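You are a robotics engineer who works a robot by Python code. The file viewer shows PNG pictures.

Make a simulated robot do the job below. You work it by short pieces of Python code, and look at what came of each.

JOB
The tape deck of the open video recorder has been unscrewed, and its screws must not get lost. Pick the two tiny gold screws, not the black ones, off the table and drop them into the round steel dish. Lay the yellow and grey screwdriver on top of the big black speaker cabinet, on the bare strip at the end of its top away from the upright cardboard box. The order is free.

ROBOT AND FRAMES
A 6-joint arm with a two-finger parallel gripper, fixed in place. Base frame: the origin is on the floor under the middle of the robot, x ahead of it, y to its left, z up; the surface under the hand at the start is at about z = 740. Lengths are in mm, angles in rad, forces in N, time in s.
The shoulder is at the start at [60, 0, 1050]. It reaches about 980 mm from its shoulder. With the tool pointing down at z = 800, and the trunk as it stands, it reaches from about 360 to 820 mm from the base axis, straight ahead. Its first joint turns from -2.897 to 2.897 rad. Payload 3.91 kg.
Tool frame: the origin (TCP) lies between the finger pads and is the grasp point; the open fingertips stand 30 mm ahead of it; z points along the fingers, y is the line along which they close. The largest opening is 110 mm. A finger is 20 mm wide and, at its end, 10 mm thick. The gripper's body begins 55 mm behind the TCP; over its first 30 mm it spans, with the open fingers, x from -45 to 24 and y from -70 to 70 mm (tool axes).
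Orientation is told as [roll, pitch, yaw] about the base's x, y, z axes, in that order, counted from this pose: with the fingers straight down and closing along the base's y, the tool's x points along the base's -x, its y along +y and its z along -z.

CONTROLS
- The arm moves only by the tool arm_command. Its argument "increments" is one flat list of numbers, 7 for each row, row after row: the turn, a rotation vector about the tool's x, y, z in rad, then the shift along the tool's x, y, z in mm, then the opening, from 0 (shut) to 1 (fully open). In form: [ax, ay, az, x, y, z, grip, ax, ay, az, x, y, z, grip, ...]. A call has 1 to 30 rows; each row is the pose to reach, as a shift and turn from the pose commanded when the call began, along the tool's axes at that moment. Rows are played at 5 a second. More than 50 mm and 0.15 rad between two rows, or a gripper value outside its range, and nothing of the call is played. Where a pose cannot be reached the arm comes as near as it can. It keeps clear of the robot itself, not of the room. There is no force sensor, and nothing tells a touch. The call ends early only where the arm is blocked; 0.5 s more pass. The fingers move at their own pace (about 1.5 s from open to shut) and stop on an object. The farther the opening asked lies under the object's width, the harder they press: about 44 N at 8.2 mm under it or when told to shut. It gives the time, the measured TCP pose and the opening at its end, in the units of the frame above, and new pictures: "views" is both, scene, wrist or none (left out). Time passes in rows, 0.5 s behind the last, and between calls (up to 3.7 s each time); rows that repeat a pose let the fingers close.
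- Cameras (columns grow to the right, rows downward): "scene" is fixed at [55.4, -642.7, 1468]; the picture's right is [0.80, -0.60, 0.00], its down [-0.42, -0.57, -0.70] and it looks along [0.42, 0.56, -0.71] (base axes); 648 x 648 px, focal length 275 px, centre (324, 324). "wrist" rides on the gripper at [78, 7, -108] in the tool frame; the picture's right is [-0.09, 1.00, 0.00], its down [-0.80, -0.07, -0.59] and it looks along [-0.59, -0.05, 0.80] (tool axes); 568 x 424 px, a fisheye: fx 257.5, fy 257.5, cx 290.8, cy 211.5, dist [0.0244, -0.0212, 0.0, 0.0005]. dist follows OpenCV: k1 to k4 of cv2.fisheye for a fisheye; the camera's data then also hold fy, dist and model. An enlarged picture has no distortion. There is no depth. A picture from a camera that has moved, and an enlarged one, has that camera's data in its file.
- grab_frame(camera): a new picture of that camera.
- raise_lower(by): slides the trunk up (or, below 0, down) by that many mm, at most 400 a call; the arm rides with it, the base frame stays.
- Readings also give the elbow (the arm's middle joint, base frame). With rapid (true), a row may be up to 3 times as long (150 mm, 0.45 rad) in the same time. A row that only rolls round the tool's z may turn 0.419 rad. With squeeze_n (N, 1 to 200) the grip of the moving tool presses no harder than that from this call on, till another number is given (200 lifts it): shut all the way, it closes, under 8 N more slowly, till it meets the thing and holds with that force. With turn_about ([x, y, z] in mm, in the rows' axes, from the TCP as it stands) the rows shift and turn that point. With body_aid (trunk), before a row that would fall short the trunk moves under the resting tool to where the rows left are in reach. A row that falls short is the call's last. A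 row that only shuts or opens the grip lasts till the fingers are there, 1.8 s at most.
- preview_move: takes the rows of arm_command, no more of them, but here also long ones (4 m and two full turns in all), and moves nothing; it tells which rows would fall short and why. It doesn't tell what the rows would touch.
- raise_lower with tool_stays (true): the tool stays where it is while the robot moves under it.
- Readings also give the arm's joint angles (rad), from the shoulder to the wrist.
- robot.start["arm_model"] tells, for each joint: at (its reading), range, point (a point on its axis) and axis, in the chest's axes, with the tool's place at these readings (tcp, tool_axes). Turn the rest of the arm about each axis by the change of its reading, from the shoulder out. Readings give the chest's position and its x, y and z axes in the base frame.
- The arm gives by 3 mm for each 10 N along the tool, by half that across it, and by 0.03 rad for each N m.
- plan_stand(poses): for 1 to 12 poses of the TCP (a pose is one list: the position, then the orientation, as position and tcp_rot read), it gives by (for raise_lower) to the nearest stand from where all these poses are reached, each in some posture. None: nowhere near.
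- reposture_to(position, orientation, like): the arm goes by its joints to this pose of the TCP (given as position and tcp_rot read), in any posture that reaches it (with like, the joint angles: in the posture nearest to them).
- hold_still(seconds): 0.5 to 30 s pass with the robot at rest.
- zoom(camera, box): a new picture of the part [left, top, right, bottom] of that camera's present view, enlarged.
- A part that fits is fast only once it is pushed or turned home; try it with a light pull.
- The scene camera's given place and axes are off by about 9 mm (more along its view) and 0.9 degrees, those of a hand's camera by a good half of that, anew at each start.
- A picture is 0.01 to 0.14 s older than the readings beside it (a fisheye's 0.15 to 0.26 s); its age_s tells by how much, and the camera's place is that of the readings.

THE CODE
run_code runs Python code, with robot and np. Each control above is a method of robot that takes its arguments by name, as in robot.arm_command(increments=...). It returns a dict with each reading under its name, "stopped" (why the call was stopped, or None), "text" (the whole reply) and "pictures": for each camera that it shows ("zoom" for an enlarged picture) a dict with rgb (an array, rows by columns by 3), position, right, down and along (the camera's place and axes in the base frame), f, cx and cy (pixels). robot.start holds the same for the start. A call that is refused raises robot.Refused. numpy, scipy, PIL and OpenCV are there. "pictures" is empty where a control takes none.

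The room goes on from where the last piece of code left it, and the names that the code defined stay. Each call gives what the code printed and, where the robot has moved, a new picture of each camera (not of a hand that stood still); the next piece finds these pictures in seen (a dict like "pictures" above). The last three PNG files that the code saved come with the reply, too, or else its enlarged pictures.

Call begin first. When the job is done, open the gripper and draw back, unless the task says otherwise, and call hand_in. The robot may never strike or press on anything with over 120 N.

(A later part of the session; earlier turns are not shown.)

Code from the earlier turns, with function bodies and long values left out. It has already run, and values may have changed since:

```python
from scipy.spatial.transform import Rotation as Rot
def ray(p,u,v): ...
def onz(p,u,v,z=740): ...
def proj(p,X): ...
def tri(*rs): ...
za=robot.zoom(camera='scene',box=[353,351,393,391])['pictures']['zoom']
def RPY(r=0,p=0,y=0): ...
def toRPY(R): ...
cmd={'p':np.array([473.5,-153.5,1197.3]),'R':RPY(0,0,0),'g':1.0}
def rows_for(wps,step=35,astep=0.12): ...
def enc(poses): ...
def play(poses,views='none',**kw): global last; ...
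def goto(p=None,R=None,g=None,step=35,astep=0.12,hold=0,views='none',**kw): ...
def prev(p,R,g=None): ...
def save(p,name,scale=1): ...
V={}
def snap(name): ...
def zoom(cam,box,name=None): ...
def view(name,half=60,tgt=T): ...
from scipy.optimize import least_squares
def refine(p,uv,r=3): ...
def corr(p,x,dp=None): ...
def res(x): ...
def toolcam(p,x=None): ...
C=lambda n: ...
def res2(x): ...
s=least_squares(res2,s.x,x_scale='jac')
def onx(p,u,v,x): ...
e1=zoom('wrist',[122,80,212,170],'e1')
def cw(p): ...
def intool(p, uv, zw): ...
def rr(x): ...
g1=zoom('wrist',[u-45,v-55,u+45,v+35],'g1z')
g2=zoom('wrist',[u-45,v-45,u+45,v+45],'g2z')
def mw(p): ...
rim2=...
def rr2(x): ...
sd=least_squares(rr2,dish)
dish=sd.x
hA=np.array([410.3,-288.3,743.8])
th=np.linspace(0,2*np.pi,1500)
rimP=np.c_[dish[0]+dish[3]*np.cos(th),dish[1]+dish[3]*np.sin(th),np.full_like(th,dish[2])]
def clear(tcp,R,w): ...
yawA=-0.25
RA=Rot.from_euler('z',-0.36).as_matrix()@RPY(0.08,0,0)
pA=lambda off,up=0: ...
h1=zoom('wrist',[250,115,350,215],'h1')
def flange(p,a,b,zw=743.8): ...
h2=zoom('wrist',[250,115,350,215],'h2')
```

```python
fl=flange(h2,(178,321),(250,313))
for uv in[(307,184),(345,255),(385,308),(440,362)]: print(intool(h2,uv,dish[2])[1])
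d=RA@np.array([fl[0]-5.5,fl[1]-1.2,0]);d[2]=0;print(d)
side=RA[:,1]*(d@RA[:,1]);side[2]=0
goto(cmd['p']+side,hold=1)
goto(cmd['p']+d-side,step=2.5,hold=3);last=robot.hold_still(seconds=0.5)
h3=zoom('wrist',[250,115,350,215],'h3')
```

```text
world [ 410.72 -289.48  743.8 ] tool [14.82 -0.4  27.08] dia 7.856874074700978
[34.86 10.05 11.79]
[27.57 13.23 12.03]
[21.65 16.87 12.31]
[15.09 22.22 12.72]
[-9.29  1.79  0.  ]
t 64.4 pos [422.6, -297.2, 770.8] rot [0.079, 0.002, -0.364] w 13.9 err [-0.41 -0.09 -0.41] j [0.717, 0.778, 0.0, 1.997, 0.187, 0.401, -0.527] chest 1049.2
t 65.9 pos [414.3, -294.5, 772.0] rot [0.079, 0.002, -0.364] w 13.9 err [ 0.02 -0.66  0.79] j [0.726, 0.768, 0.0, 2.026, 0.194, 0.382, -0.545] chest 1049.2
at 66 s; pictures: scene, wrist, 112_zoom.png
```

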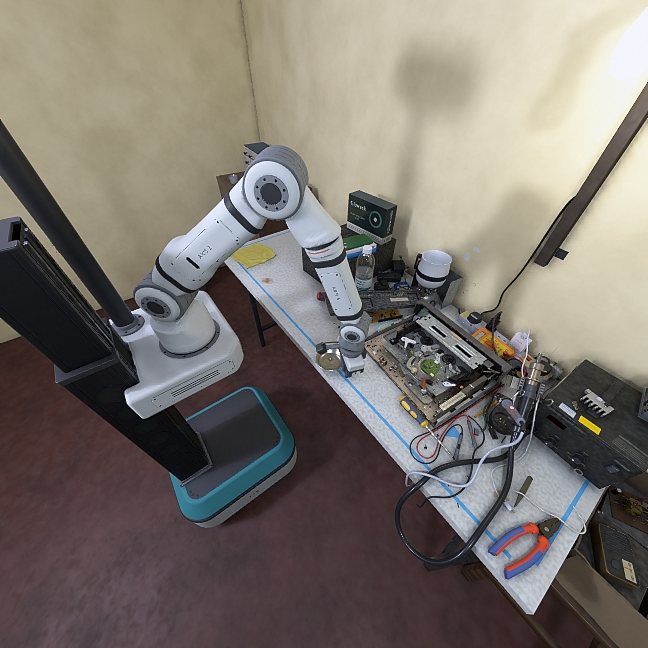

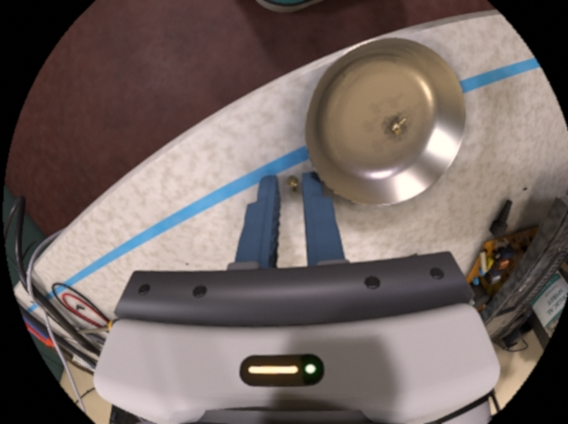

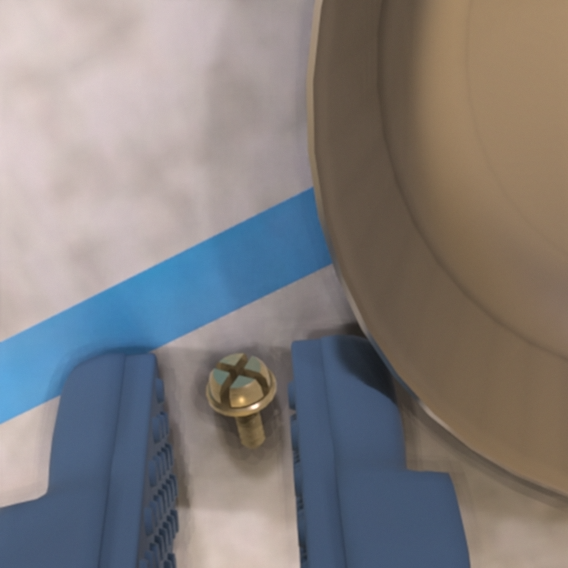

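```python
fl=flange(h3,(206,395),(277,388))
goto(cmd['p']+[0,0,-0.3]+RA[:,1]*0.8*np.array([1,1,0]),g=0.0,hold=7,squeeze_n=12)
h4=zoom('wrist',[250,115,350,215],'h4')
assert last['width']>4
goto(cmd['p']+[2,-5,5],step=3)
goto(cmd['p']+[0,0,12],step=5,hold=2)
h5=zoom('wrist',[250,115,350,215],'h5')
```

```text
world [ 411.42 -289.08  743.8 ] tool [ 4.66  1.77 28.34] dia 8.098493937373211
t 68.6 pos [413.9, -293.1, 771.3] rot [0.079, 0.002, -0.364] w 6.0 err [-0.66 -0.01  0.39] j [0.723, 0.768, 0.0, 2.03, 0.195, 0.38, -0.541] chest 1049.2
t 69.5 pos [416.0, -299.0, 777.1] rot [0.077, 0.002, -0.364] w 6.0 err [-0.56 -0.91  1.19] j [0.73, 0.763, 0.0, 2.014, 0.185, 0.4, -0.538] chest 1049.2
t 70.8 pos [416.3, -297.6, 790.1] rot [0.077, 0.002, -0.364] w 6.0 err [-0.26  0.49  2.19] j [0.73, 0.735, 0.0, 2.019, 0.176, 0.422, -0.527] chest 1049.3
at 71 s; pictures: scene, wrist, 115_zoom.png, 118_zoom.png
```

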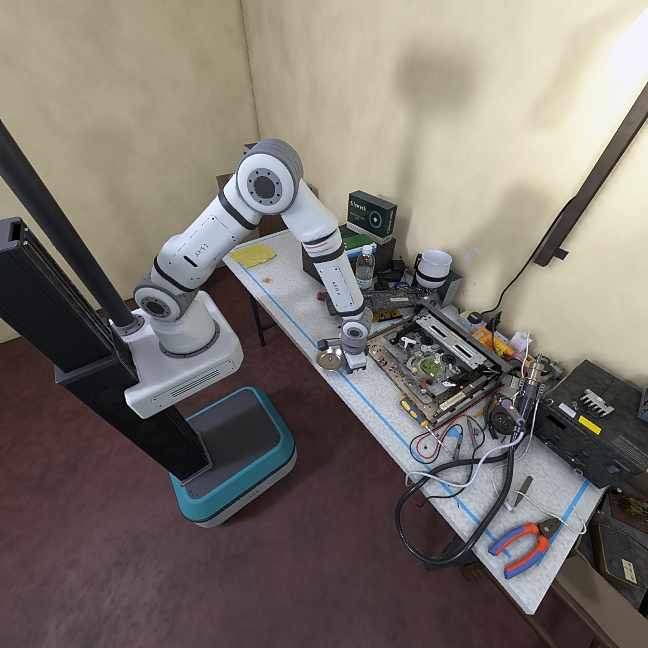

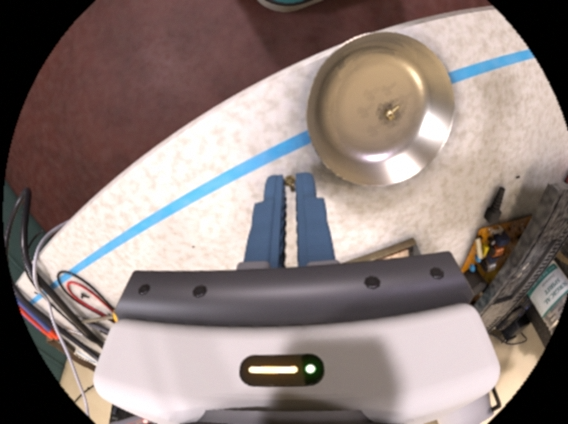

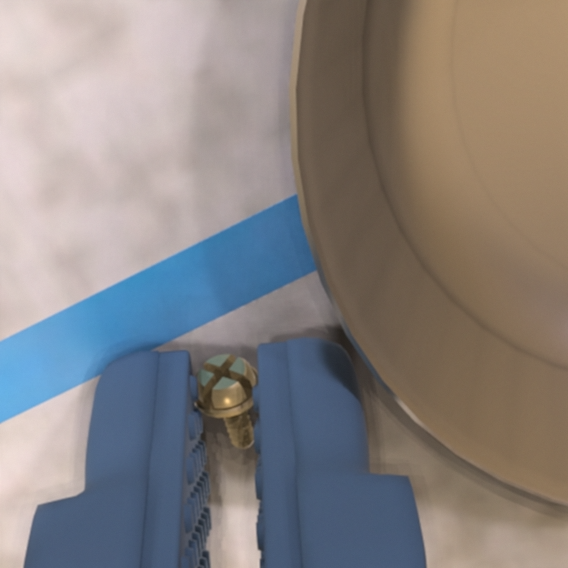

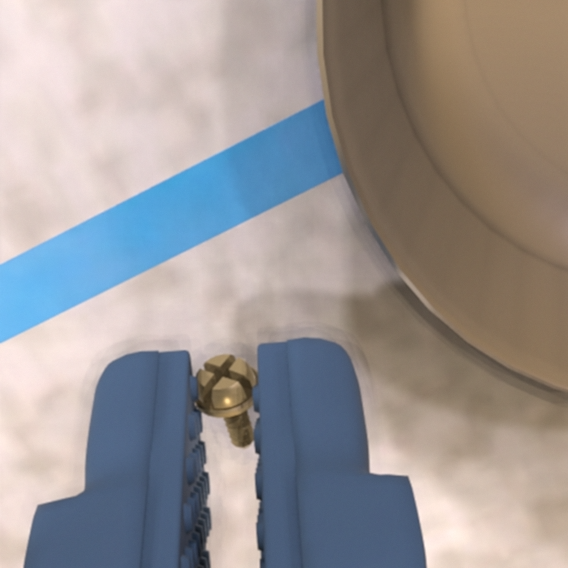

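```python
print('first screw',onz(cw(seen['wrist']|{'rot':np.array(last['tcp_rot'])}),391,113,745))
goto(cmd['p']+[0,0,18],step=8)
RD=RPY(0,0,-0.36)
goto([392,-233,806],RD,step=12,hold=1)
goto([392,-233,781],RD,step=8,hold=2)
zoom('wrist',[215,90,375,250])
print(last['width'])
goto(g=14/110,hold=5)
goto(cmd['p']+[0,0,55],step=15,hold=2)
zoom('wrist',[215,70,375,230],'dish3')
zoom('scene',[305,335,365,395])
```

```text
first screw [ 404.95 -218.01  745.  ]
t 71.9 pos [415.8, -299.1, 805.9] rot [0.077, 0.002, -0.364] w 6.0 err [-0.76 -1.01 -0.01] j [0.728, 0.693, 0.0, 2.026, 0.162, 0.457, -0.513] chest 1049.2
t 73.6 pos [392.4, -232.7, 806.5] rot [0.001, 0.003, -0.36] w 6.0 err [0.4 0.3 0.5] j [0.609, 0.616, 0.0, 2.231, -0.003, 0.297, -0.246] chest 1049.2
t 74.9 pos [390.6, -233.3, 781.1] rot [0.001, 0.003, -0.36] w 6.0 err [-1.4 -0.3  0.1] j [0.613, 0.682, 0.0, 2.22, -0.002, 0.243, -0.25] chest 1049.3
6.0
t 76.5 pos [392.1, -234.0, 781.0] rot [0.001, 0.003, -0.36] w 14.1 err [ 0.1 -1.   0. ] j [0.613, 0.681, 0.0, 2.22, -0.002, 0.244, -0.25] chest 1049.2
t 77.9 pos [392.6, -234.5, 836.2] rot [0.001, 0.003, -0.36] w 14.1 err [ 0.6 -1.5  0.2] j [0.613, 0.543, 0.0, 2.234, 0.0, 0.368, -0.25] chest 1049.2
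at 78 s; pictures: scene, wrist, 123_zoom.png, 126_zoom.png, 127_zoom.png
```

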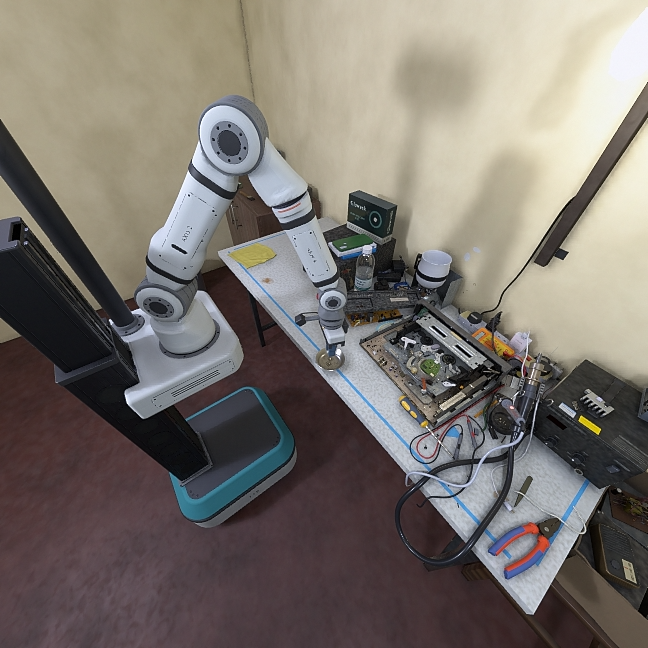

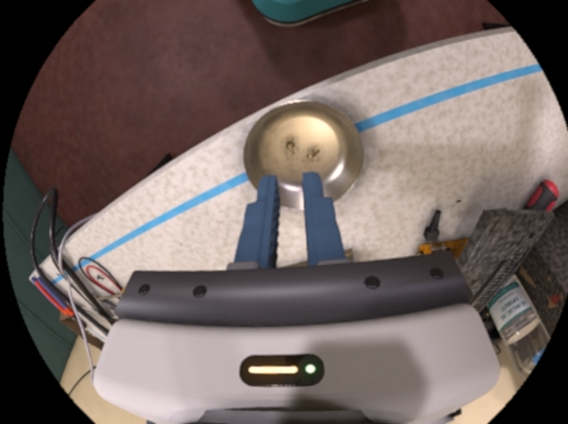

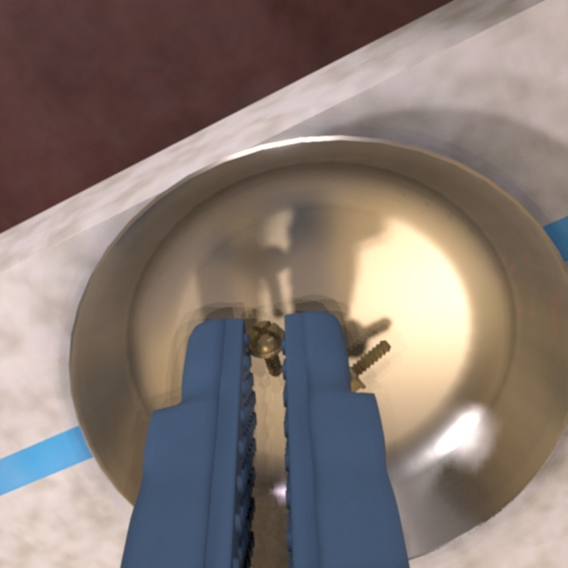

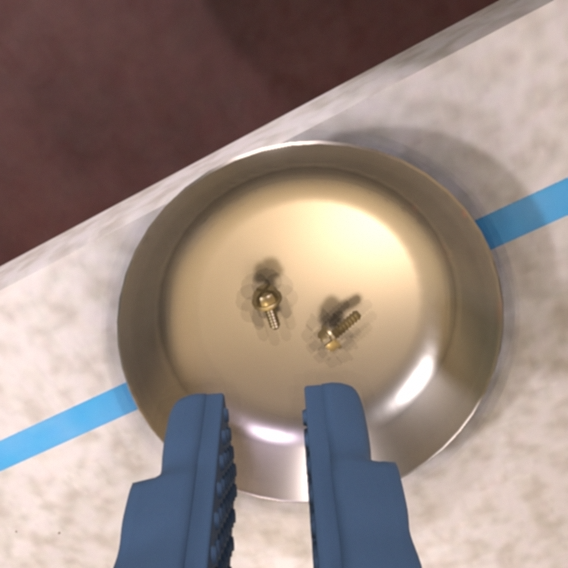

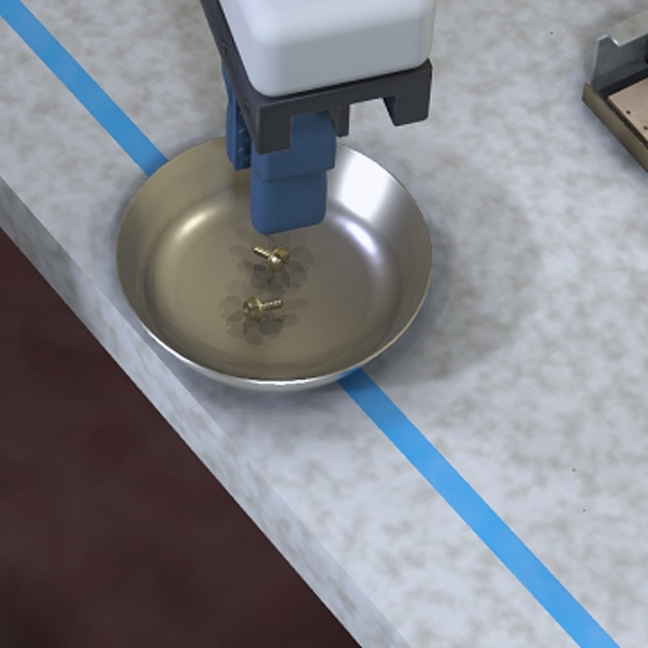

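```python
goto([430,-330,920],RPY(0,0,-1.0),g=0.6)
goto([485,-570,930],RPY(0,0,-np.pi/2-0.08),hold=3);last=robot.hold_still(seconds=0.5)
snap('k1');k1=zoom('wrist',[205,40,385,220],'k1z')
zoom('scene',[385,380,475,470],'kS')
```

```text
t 79.6 pos [430.6, -328.6, 919.8] rot [0.0, 0.002, -1.004] w 65.9 err [ 0.6  1.4 -0.2] j [0.73, 0.504, 0.0, 1.93, 0.002, 0.709, 0.274] chest 1049.2
t 82.4 pos [484.4, -571.4, 930.2] rot [-0.001, 0.002, -1.653] w 65.9 err [-0.6 -1.4  0.2] j [0.93, 0.984, 0.0, 0.974, 0.002, 1.185, 0.723] chest 1049.2
at 83 s; pictures: scene, wrist, 133_zoom.png, 134_zoom.png
```

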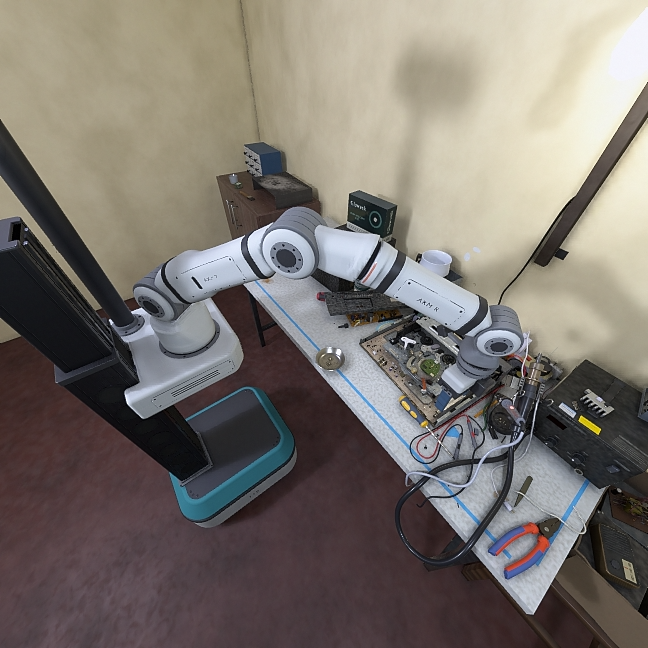

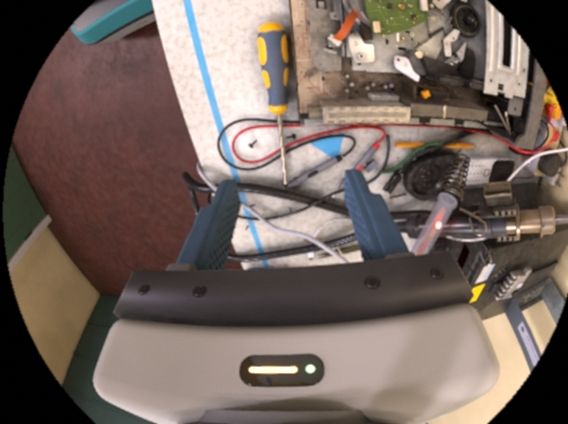

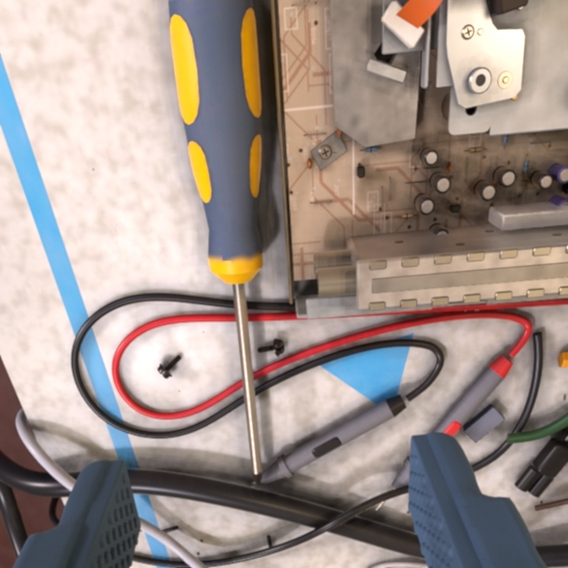

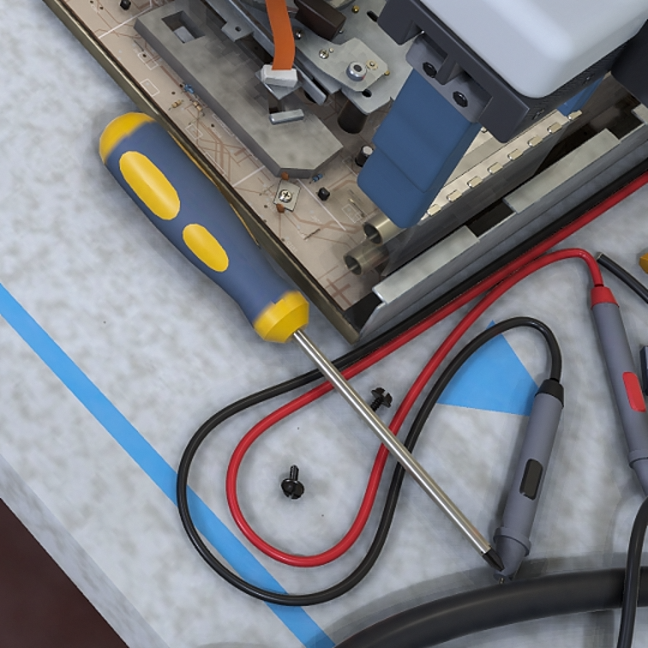

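```python
goto([492,-500,870],RPY(0,0,-np.pi/2-0.08),hold=3);last=robot.hold_still(seconds=0.5)
snap('k2');k2=zoom('wrist',[200,40,380,220],'k2z')
goto([470,-500,870],RPY(0,0,-0.08),g=1.0,hold=3);last=robot.hold_still(seconds=0.5)
snap('k3');k3=zoom('wrist',[195,60,375,240],'k3z')
```

```text
t 84.1 pos [492.9, -498.2, 870.5] rot [-0.001, 0.002, -1.653] w 65.9 err [0.9 1.8 0.5] j [0.859, 0.916, 0.0, 1.288, 0.002, 0.939, 0.794] chest 1049.2
t 88.1 pos [471.0, -500.6, 871.2] rot [0.003, 0.001, -0.083] w 109.7 err [ 1.  -0.6  1.2] j [0.885, 0.883, 0.0, 1.354, 0.0, 0.906, -0.801] chest 1049.2
at 89 s; pictures: scene, wrist, 139_zoom.png, 143_zoom.png
```

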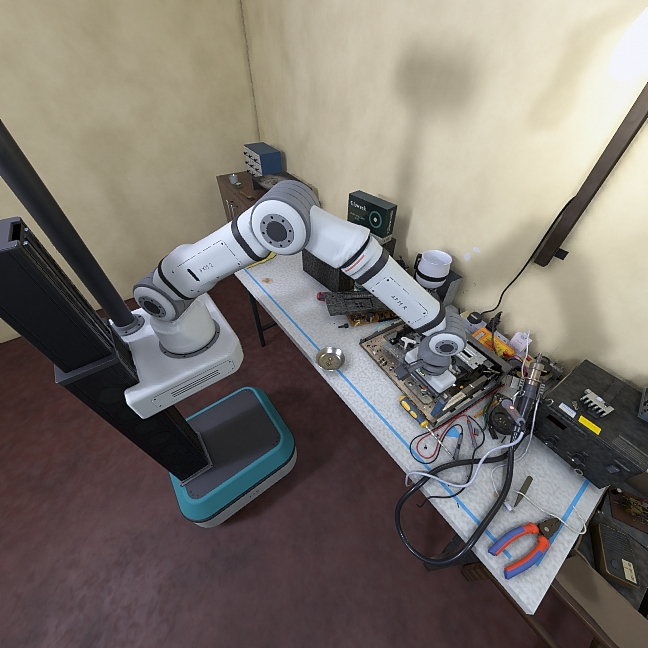

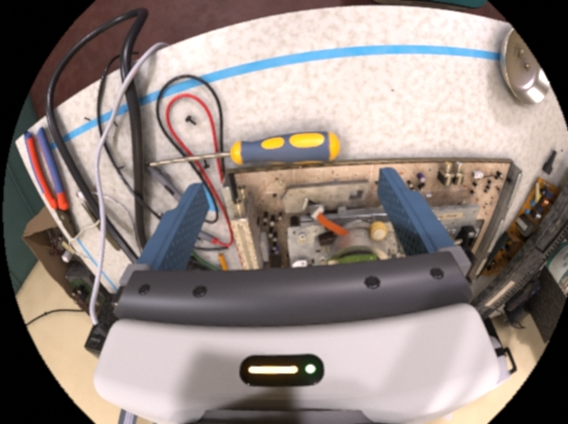

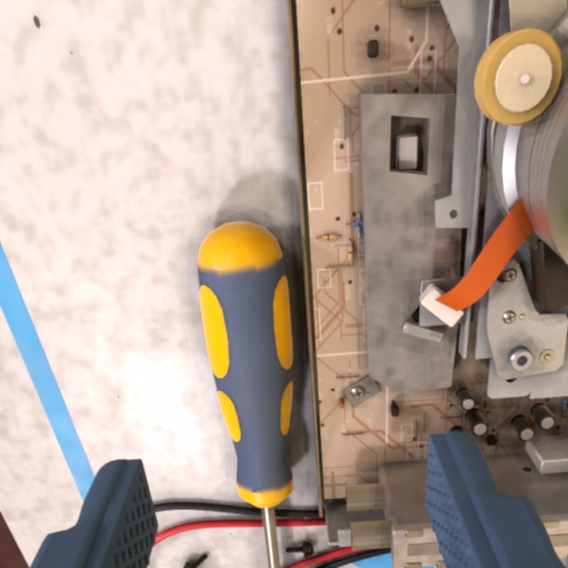

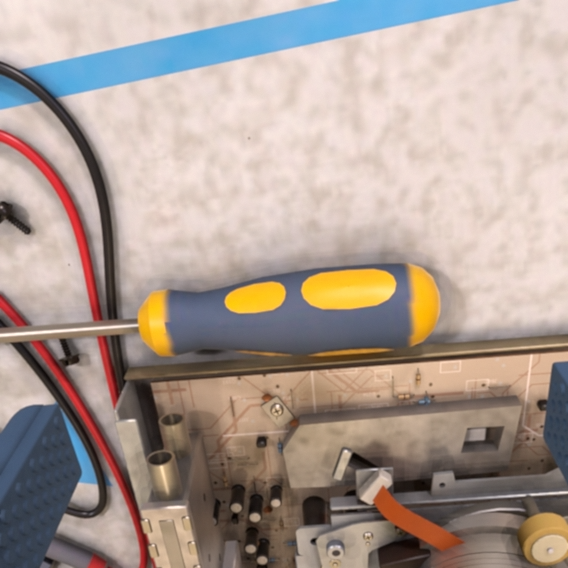

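```python
c1,c2,c3=cw(k1),cw(k2),cw(k3)
print('shaft root',tri(ray(c1,239,284),ray(c2,268,507),ray(c3,138,326)))
print('butt',tri(ray(c2,241,221),ray(c3,440,303)))
print('screw pot',tri(ray(c1,326,152),ray(c2,358,391),ray(c3,277,409)))
print('rim corner',tri(ray(c1,292,303),ray(c2,322,516),ray(c3,124,380)))
print('tip',tri(ray(c1,257,483),ray(cw(V['k3']),149,163.5),ray(cw(V['k1']),285.5,187)))
# rim top edge line: intersect planes from two views
def plane(c,a,b):
    o,d1_=ray(c,*a);_,d2_=ray(c,*b);n=np.cross(d1_,d2_);n/=np.linalg.norm(n);return o,n
def line_at_y(pl,y):
    A=np.array([[n[0],n[2]] for o,n in pl]);b=np.array([n@o-n[1]*y for o,n in pl]);x,z=np.linalg.lstsq(A,b,rcond=None)[0];return np.array([x,y,z])
pl=[plane(c2,(292,0),(321,500)),plane(c3,(140,380),(560,348))]
for y in(-450,-500,-540): print('rim top',line_at_y(pl,y))
pl=[plane(c1,(239,290),(256,470)),plane(c3,(135,326),(0,335))]
for y in(-560,-600,-660): print('shaft',line_at_y(pl,y))
for n,l in dict(butt=[(197,265),(284,258)],wide=[(202,330),(292,325)],mid=[(216,385),(294,380)],mid2=[(228,425),(291,420)],neck=[(236,465),(290,462)],collar=[(237,488),(292,485)]).items():
    a,b=onz(c2,*l[0],754),onz(c2,*l[1],754);print(n,a,b,(a+b)/2,np.linalg.norm(a-b))
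```

```text
shaft root (array([ 474.3 , -559.61,  754.16]), [0.49, 0.45, 0.26])
butt (array([ 485.47, -455.76,  749.67]), [0.1, 0.1])
screw pot (array([ 515.82, -518.65,  750.99]), [0.38, 0.62, 0.69])
rim corner (array([ 495.08, -572.22,  748.87]), [0.63, 0.79, 0.99])
tip (array([ 464.08, -653.49,  753.09]), [1.35, 1.84, 0.68])
rim top [ 506.12 -450.    750.71]
rim top [ 501.64 -500.    750.84]
rim top [ 498.07 -540.    750.94]
shaft [ 473.77 -560.    754.91]
shaft [ 469.76 -600.    754.75]
shaft [ 463.75 -660.    754.51]
butt [ 469.18 -465.24  754.  ] [ 497.13 -467.86  754.  ] [ 483.15 -466.55  754.  ] 28.076501344312852
wide [ 465.7  -485.87  754.  ] [ 496.17 -489.34  754.  ] [ 480.94 -487.61  754.  ] 30.667016440295065
mid [ 465.87 -505.87  754.  ] [ 493.69 -508.71  754.  ] [ 479.78 -507.29  754.  ] 27.95799988419489
mid2 [ 466.68 -521.87  754.  ] [ 490.09 -523.81  754.  ] [ 478.39 -522.84  754.  ] 23.49427112335467
neck [ 466.02 -538.9   754.  ] [ 486.82 -541.11  754.  ] [ 476.42 -540.01  754.  ] 20.917469434778283
collar [ 464.22 -549.09  754.  ] [ 485.91 -551.39  754.  ] [ 475.06 -550.24  754.  ] 21.808968752062306
at 89 s; pictures: none, as the robot has not moved
```

```python
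axS=np.array([0.102,0.995,0]);axS/=np.linalg.norm(axS)
TH=0.25
def Rsd(a): return RPY(0,0,-np.pi/2-np.arctan2(a[0],a[1]))@Rot.from_rotvec([-TH,0,0]).as_matrix()
RG=Rsd(axS);print(RG)
cS=np.array([480.3,-497,754.8]);D=7.3
pG=lambda back=0:cS-RG[:,2]*(30-D+back)
print(pG())
prev(pG(),RG)
print(robot.plan_stand(poses=[list(pG())+list(toRPY(RG)),[646,215,928]+list(toRPY(Rsd([0.04,1])))])['text'])
goto(pG(75),RG,g=40/110,hold=2)
goto(pG(35),RG,step=15,hold=3);last=robot.hold_still(seconds=0.5)
m1=zoom('wrist',[215,85,375,245],'m1')
zoom('scene',[385,370,455,440])
```

```text
[[ 0.1   0.96  0.25]
 [ 0.99 -0.1  -0.03]
 [ 0.    0.25 -0.97]]
[ 474.71 -496.43  776.79]
every row is in reach
by: 0.0
t 92.3 pos [456.5, -494.9, 849.5] rot [0.249, 0.0, -1.675] w 58.2 err [ 0.25 -0.36  0.04] j [0.956, 0.826, 0.0, 1.566, 0.33, 0.611, 0.464] chest 1049.2
t 94.2 pos [467.6, -494.9, 810.5] rot [0.249, 0.002, -1.676] w 40.6 err [ 1.5   0.64 -0.21] j [0.944, 0.904, 0.0, 1.532, 0.353, 0.567, 0.443] chest 1049.2
at 95 s; pictures: scene, wrist, 150_zoom.png, 151_zoom.png
```

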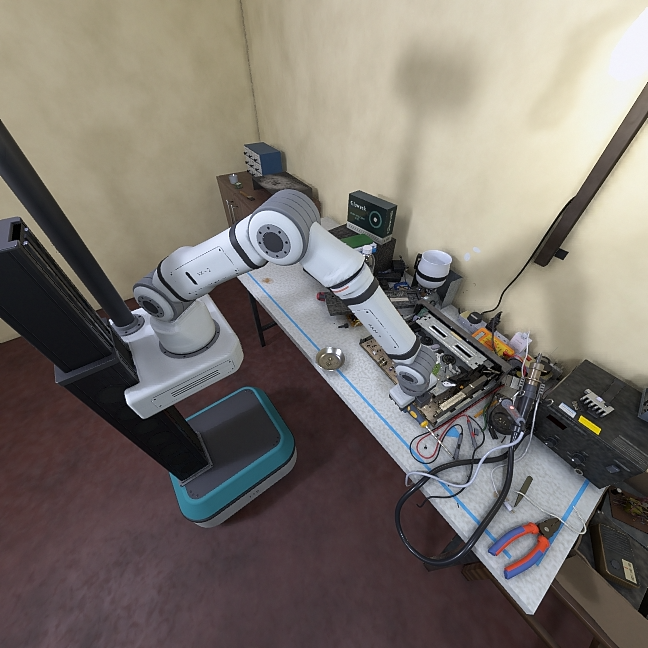

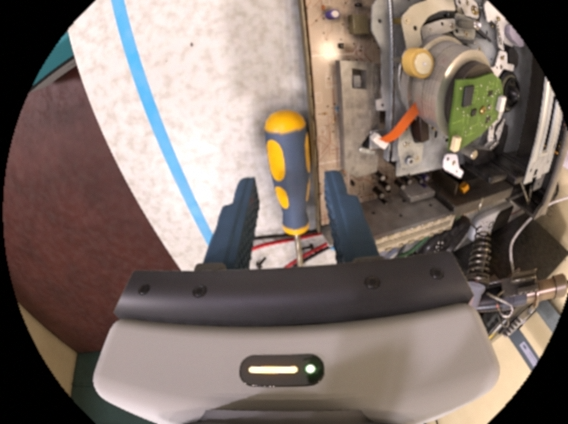

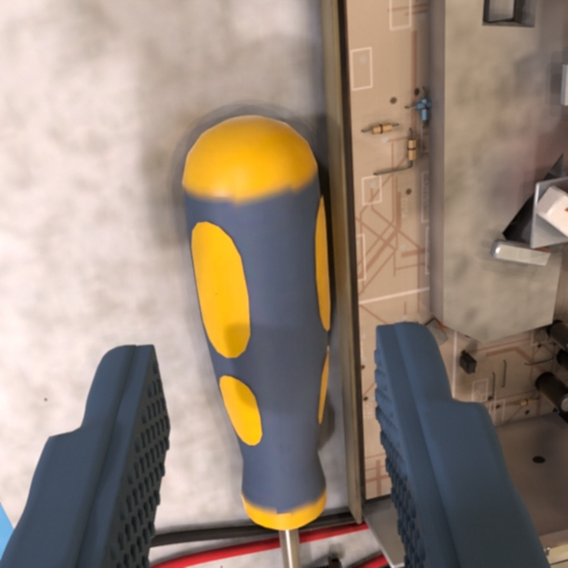

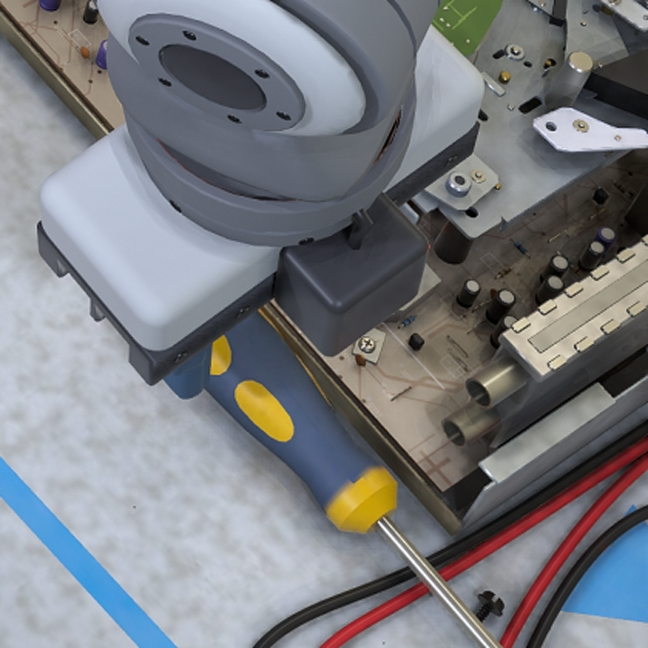

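```python
def ontz(p,uv,z): return onz(toolcam(p),*uv,z=z)
for a,b in[((184,200),(319,190)),((193,280),(329,275)),((208,350),(329,345)),((243,470),(322,467))]:
    A,B=ontz(m1,a,30-D+35),ontz(m1,b,30-D+35);print((A+B)/2,np.linalg.norm(A-B))
cm=cw(m1)
pl=[plane(c2,(292,0),(321,500)),plane(c3,(140,380),(560,348)),plane(cm,(338,0),(361,500))]
print('rim',line_at_y(pl,-500))
print('bracket corner',tri(ray(cm,433,318),ray(c2,369,375),ray(c3,298,418)))
goto(pG(12),RG,step=8,hold=2)
goto(pG(0),RG,step=4,hold=3);last=robot.hold_still(seconds=0.5)
m2=zoom('wrist',[215,85,375,245],'m2')
```

```text
[27.13 -0.95 57.7 ] 27.74732753782019
[ 8.98 -0.64 57.7 ] 29.65509720295479
[-8.32 -0.5  57.7 ] 27.894896166860125
[-43.42   0.07  57.7 ] 20.20003444558767
rim [ 501.23 -500.    749.69]
bracket corner (array([ 520.05, -511.94,  751.67]), [1.3, 0.43, 0.95])
t 95.8 pos [472.9, -497.3, 790.5] rot [0.249, 0.002, -1.676] w 40.6 err [ 1.14 -1.18  2.08] j [0.937, 0.953, 0.0, 1.508, 0.365, 0.545, 0.436] chest 1049.3
t 97.2 pos [473.6, -495.8, 777.5] rot [0.249, 0.002, -1.676] w 40.6 err [-1.11  0.63  0.71] j [0.934, 0.977, 0.0, 1.494, 0.37, 0.532, 0.433] chest 1049.2
at 98 s; pictures: scene, wrist, 156_zoom.png
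```

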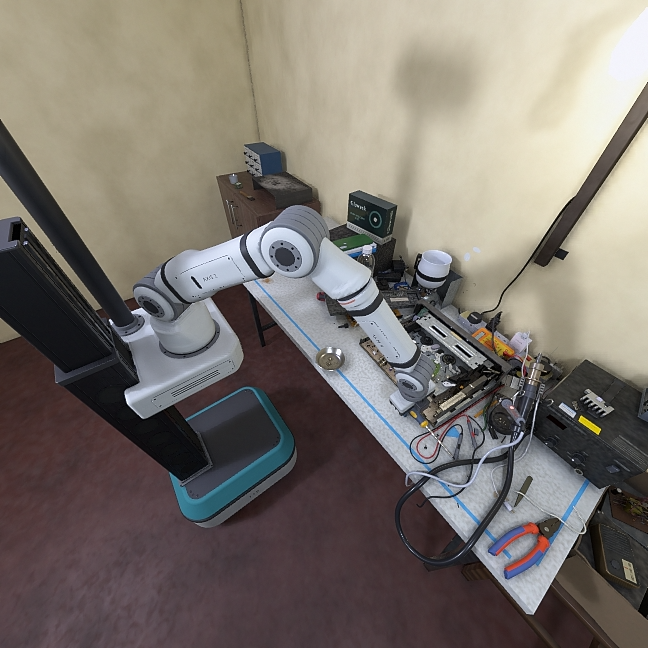

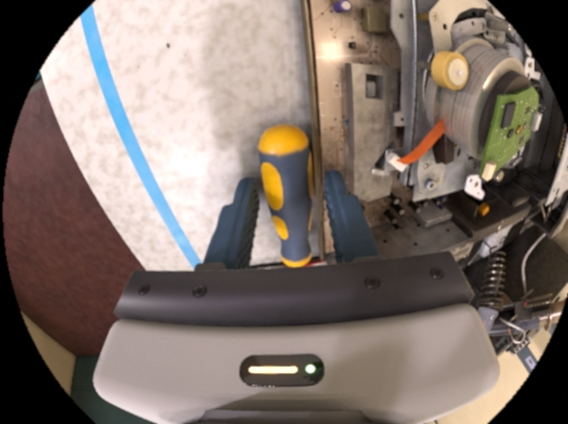

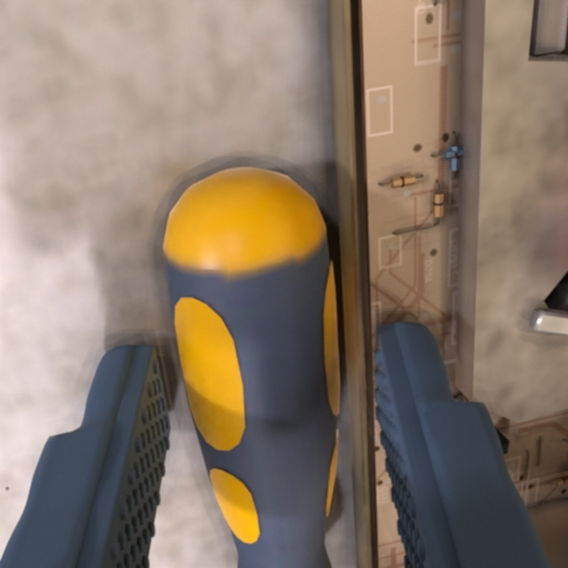

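```python
A,B=ontz(m2,(179,360),23),ontz(m2,(340,352),23);mid=(A+B)/2;print(mid,np.linalg.norm(A-B))
dy=RG[:,1]*mid[1];dy[2]=0
goto(cmd['p']+dy,hold=1)
goto(g=0.0,hold=7,squeeze_n=35)
m3=zoom('wrist',[215,85,375,245],'m3')
assert 22<last['width']<33
goto(cmd['p']+[-2,0,10],step=3)
goto(cmd['p']+[0,0,25],step=6,hold=2)
m4=zoom('wrist',[215,85,375,245],'m4')
zoom('scene',[385,365,475,455])
```

```text
[ 8.92 -0.77 23.  ] 29.590431770852298
t 98.2 pos [473.6, -495.8, 777.6] rot [0.249, 0.002, -1.676] w 40.6 err [-0.37  0.55  0.81] j [0.934, 0.977, 0.0, 1.494, 0.37, 0.532, 0.433] chest 1049.2
t 100.6 pos [473.1, -495.3, 777.4] rot [0.247, 0.003, -1.675] w 27.5 err [-0.87  1.05  0.61] j [0.934, 0.976, 0.0, 1.496, 0.37, 0.532, 0.433] chest 1049.2
t 101.9 pos [471.6, -497.6, 787.1] rot [0.247, 0.003, -1.675] w 27.5 err [-0.37 -1.25  0.31] j [0.937, 0.955, 0.0, 1.504, 0.363, 0.545, 0.436] chest 1049.2
t 103.6 pos [471.1, -497.9, 811.5] rot [0.247, 0.003, -1.675] w 27.5 err [-0.87 -1.55 -0.29] j [0.937, 0.911, 0.0, 1.515, 0.344, 0.576, 0.459] chest 1049.2
at 104 s; pictures: scene, wrist, 160_zoom.png, 163_zoom.png, 164_zoom.png
```

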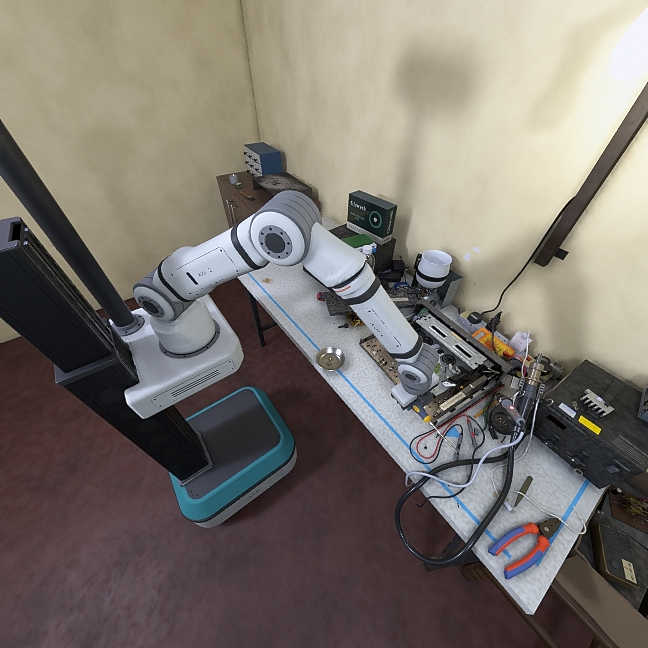

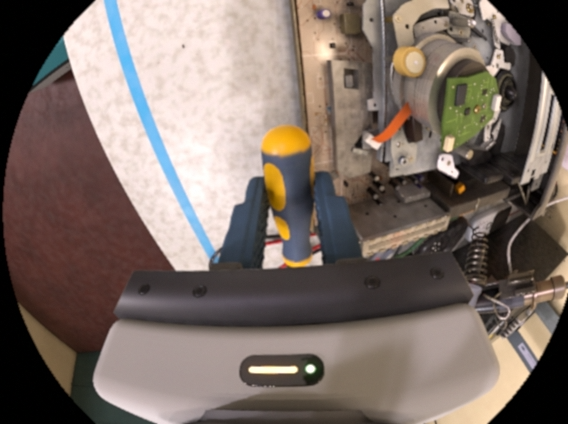

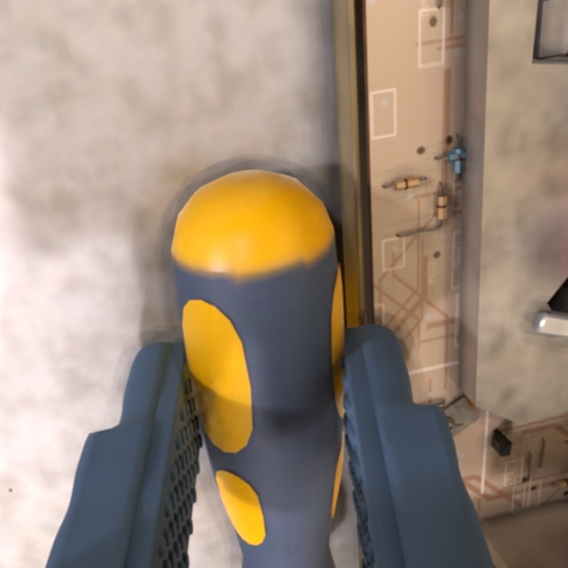

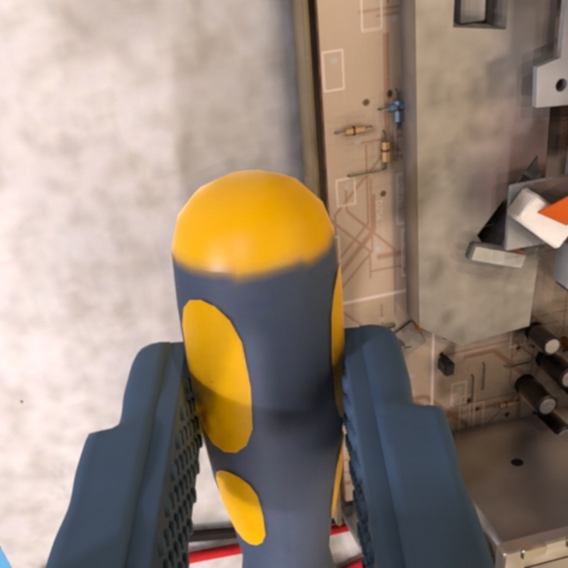

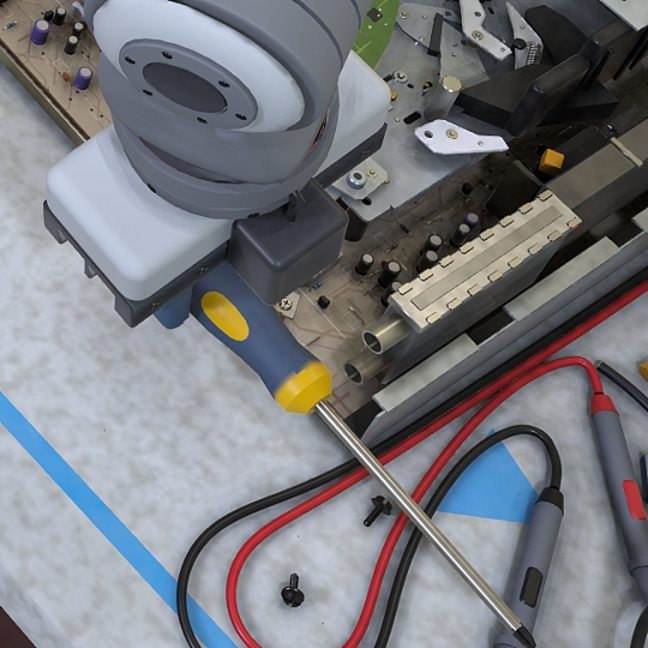

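```python
RP=Rsd([0.04,1.0])
wps=[([472,-496,1010],RG,0.0),([520,-200,1030],RP,0.0),([540,215,1030],RP,0.0),([635,215,1010],RP,0.0)]
print(robot.preview_move(increments=enc(rows_for(wps,100,0.3)))['text'])
play(rows_for(wps[:1],20));play(rows_for(wps[1:3],28));print(last['width'])
goto(wps[3][0],step=20,hold=3);last=robot.hold_still(seconds=0.5)
snap('n1');n1=zoom('wrist',[190,70,390,270],'n1z')
nS=zoom('scene',[290,190,390,290],'nS')
```

```text
every row is in reach
t 106.1 pos [472.6, -497.0, 1010.3] rot [0.247, 0.003, -1.675] w 27.5 err [ 0.6 -1.   0.3] j [0.937, 0.632, 0.0, 1.429, 0.232, 0.927, 0.613] chest 1049.2
t 111.8 pos [540.5, 215.0, 1028.8] rot [0.248, 0.002, -1.616] w 27.5 err [ 0.5  0.  -1.2] j [-0.468, 0.319, 0.0, 1.885, -0.18, 0.726, 2.204] chest 1049.3
27.5
t 113.5 pos [634.1, 215.1, 1010.2] rot [0.248, 0.002, -1.616] w 27.5 err [-0.9  0.1  0.2] j [-0.391, 0.531, 0.0, 1.606, -0.145, 0.784, 2.098] chest 1049.2
at 114 s; pictures: scene, wrist, 172_zoom.png, 173_zoom.png
```

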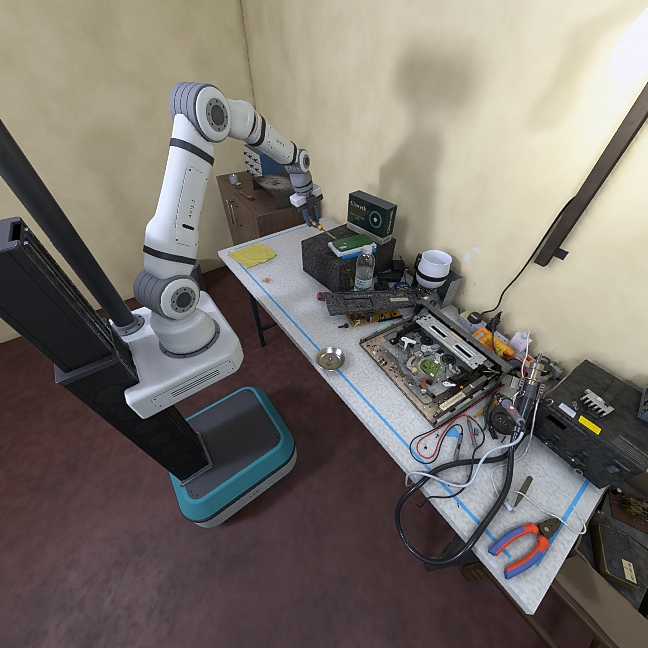

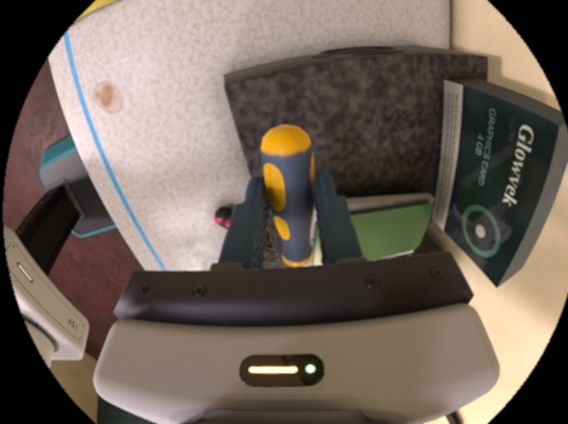

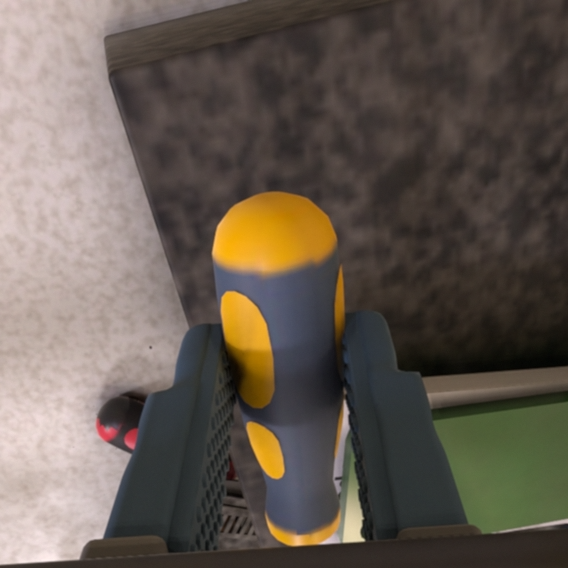

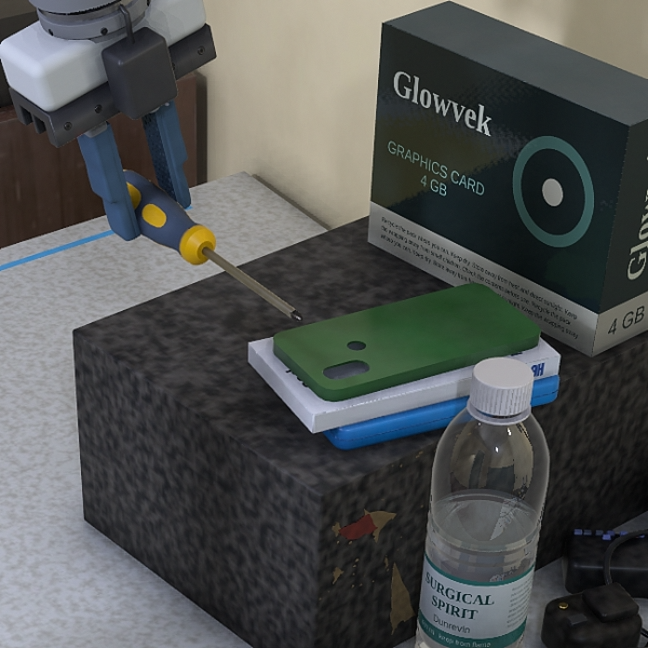

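```python
q1,q2,qn=cw(V['sp1z']),cw(V['sp2z']),cw(n1)
NL,e=tri(ray(q1,485,188),ray(q2,492.5,104),ray(qn,108,72));print('NL',NL,e)
NLb,e=tri(ray(q1,442,99),ray(q2,441,94),ray(qn,104,37));print('NLbottom',NLb,e)
NR,e=tri(ray(q1,70,243),ray(q2,36,171));print('NR',NR,e)
WR,e=tri(ray(q1,123,291),ray(q2,86,212));print('white NR top',WR,e)
print('white NL cand',tri(ray(q1,279,295),ray(q2,264,229)),tri(ray(q1,279,307),ray(q2,264,234)))
print('white NR low',tri(ray(q1,126,281),ray(q2,93,208)))
hole,e=tri(ray(q1,199,378),ray(q2,170.5,324));print(hole,e)
# scene camera correction
kS=V['kS']
sp=[(za,(351,310),s.x[6:9]),(za,(510,408),s.x[9:12]),(za,(86,443),s.x[12:15]),(za,(102,504),s.x[15:18]),(za,(362,37),s.x[18:21]),(za,(343,13),s.x[21:24]),
(nS,(73,330),NL),(nS,(85,519),NLb),(nS,(319,490),NR),(nS,(312,417),WR),(nS,(356,345),hole),(kS,(286,195),np.array([515.8,-518.65,751])),(kS,(297,333),np.array([474.3,-559.6,754.5]))]
def sc(p,x):
    q=dict(p);q['position']=p['position']+x[:3];M=Rot.from_rotvec(x[3:]).as_matrix()
    for a in('right','down','along'):q[a]=M@p[a]
    return q
def rs(x):
    out=[]
    for p,uv,X in sp:
        o,d=ray(sc(p,x),*uv);out+=list(np.cross(X-o,d))
    return np.r_[out,x[:3]/10,x[3:]/0.02]
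ss=least_squares(rs,np.zeros(6),x_scale=[1,1,1,.001,.001,.001]);scal=ss.x;print(scal,np.linalg.norm(ss.fun[:-6].reshape(-1,3),axis=1))
print('white NL top',onz(sc(nS,scal),248,343,WR[2]))
Rt=RPY(*last['tcp_rot']);tc=np.array(last['position'])
for nm,uv in[('root',(204,251)),('tip',(302,319))]:
    o,d=ray(sc(nS,scal),*uv);ot,dt=Rt.T@(o-tc),Rt.T@d
    print(nm,'on y=0',ot+dt*(-ot[1]/dt[1]),'on z=23',ot+dt*((23-ot[2])/dt[2]))
for a,b in[((213,255),(338,248)),((265,512),(340,508))]:
    A,B=ontz(n1,a,23),ontz(n1,b,23);print((A+B)/2,np.linalg.norm(A-B))
```

```text
NL [615.44 273.74 887.84] [0.18, 0.28, 0.23]
NLbottom [615.61 273.57 738.71] [0.66, 0.3, 0.6]
NR [629.07  26.99 890.15] [0.06, 0.06]
white NR top [649.15  59.05 916.58] [0.63, 0.63]
white NL cand (array([668.14, 149.35, 904.04]), [0.34, 0.34]) (array([668.18, 149.71, 916.77]), [0.08, 0.08])
white NR low (array([649.1 ,  59.37, 905.72]), [0.18, 0.18])
[710.26  95.92 927.05] [0.17, 0.17]
[  2.94 -14.46  12.78  -0.     0.     0.01] [0.25 0.21 0.26 0.09 0.38 0.49 0.71 0.5  0.58 1.31 0.63 1.11 1.04]
white NL top [668.75 150.75 916.58]
root on y=0 [-61.29   0.    25.75] on z=23 [-65.03  -1.81  23.  ]
tip on y=0 [-161.94    0.     23.47] on z=23 [-162.5    -0.31   23.  ]
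[29.65  0.19 23.  ] 27.580727414168532
[-50.45   0.43  23.  ] 22.198026696459884
at 114 s; pictures: none, as the robot has not moved
```

```python
RP=Rsd([0.028,1.0]);cP=np.array([642.5,222,904.8])
pP=lambda up=0:cP-RP[:,2]*22.7+[0,0,up]
print(pP(), 'tip',pP()+RP@np.array([-162.5,0,23]))
goto(pP(55),RP,step=15)
goto(pP(12),RP,step=8,hold=3);last=robot.hold_still(seconds=0.5)
n2=zoom('wrist',[190,70,390,270],'n2z')
nS2=zoom('scene',[292,205,362,275],'nS2')
```

```text
[636.89 222.16 926.79] tip [638.03  59.56 904.51]
t 114.8 pos [637.2, 222.1, 982.4] rot [0.246, 0.001, -1.597] w 27.5 err [ 0.31 -0.06  0.61] j [-0.401, 0.574, 0.0, 1.614, -0.152, 0.733, 2.1] chest 1049.3
t 116.7 pos [636.1, 221.7, 938.9] rot [0.246, 0.001, -1.597] w 27.3 err [-0.79 -0.46  0.11] j [-0.4, 0.63, 0.0, 1.653, -0.169, 0.641, 2.121] chest 1049.2
at 117 s; pictures: scene, wrist, 178_zoom.png, 179_zoom.png
```

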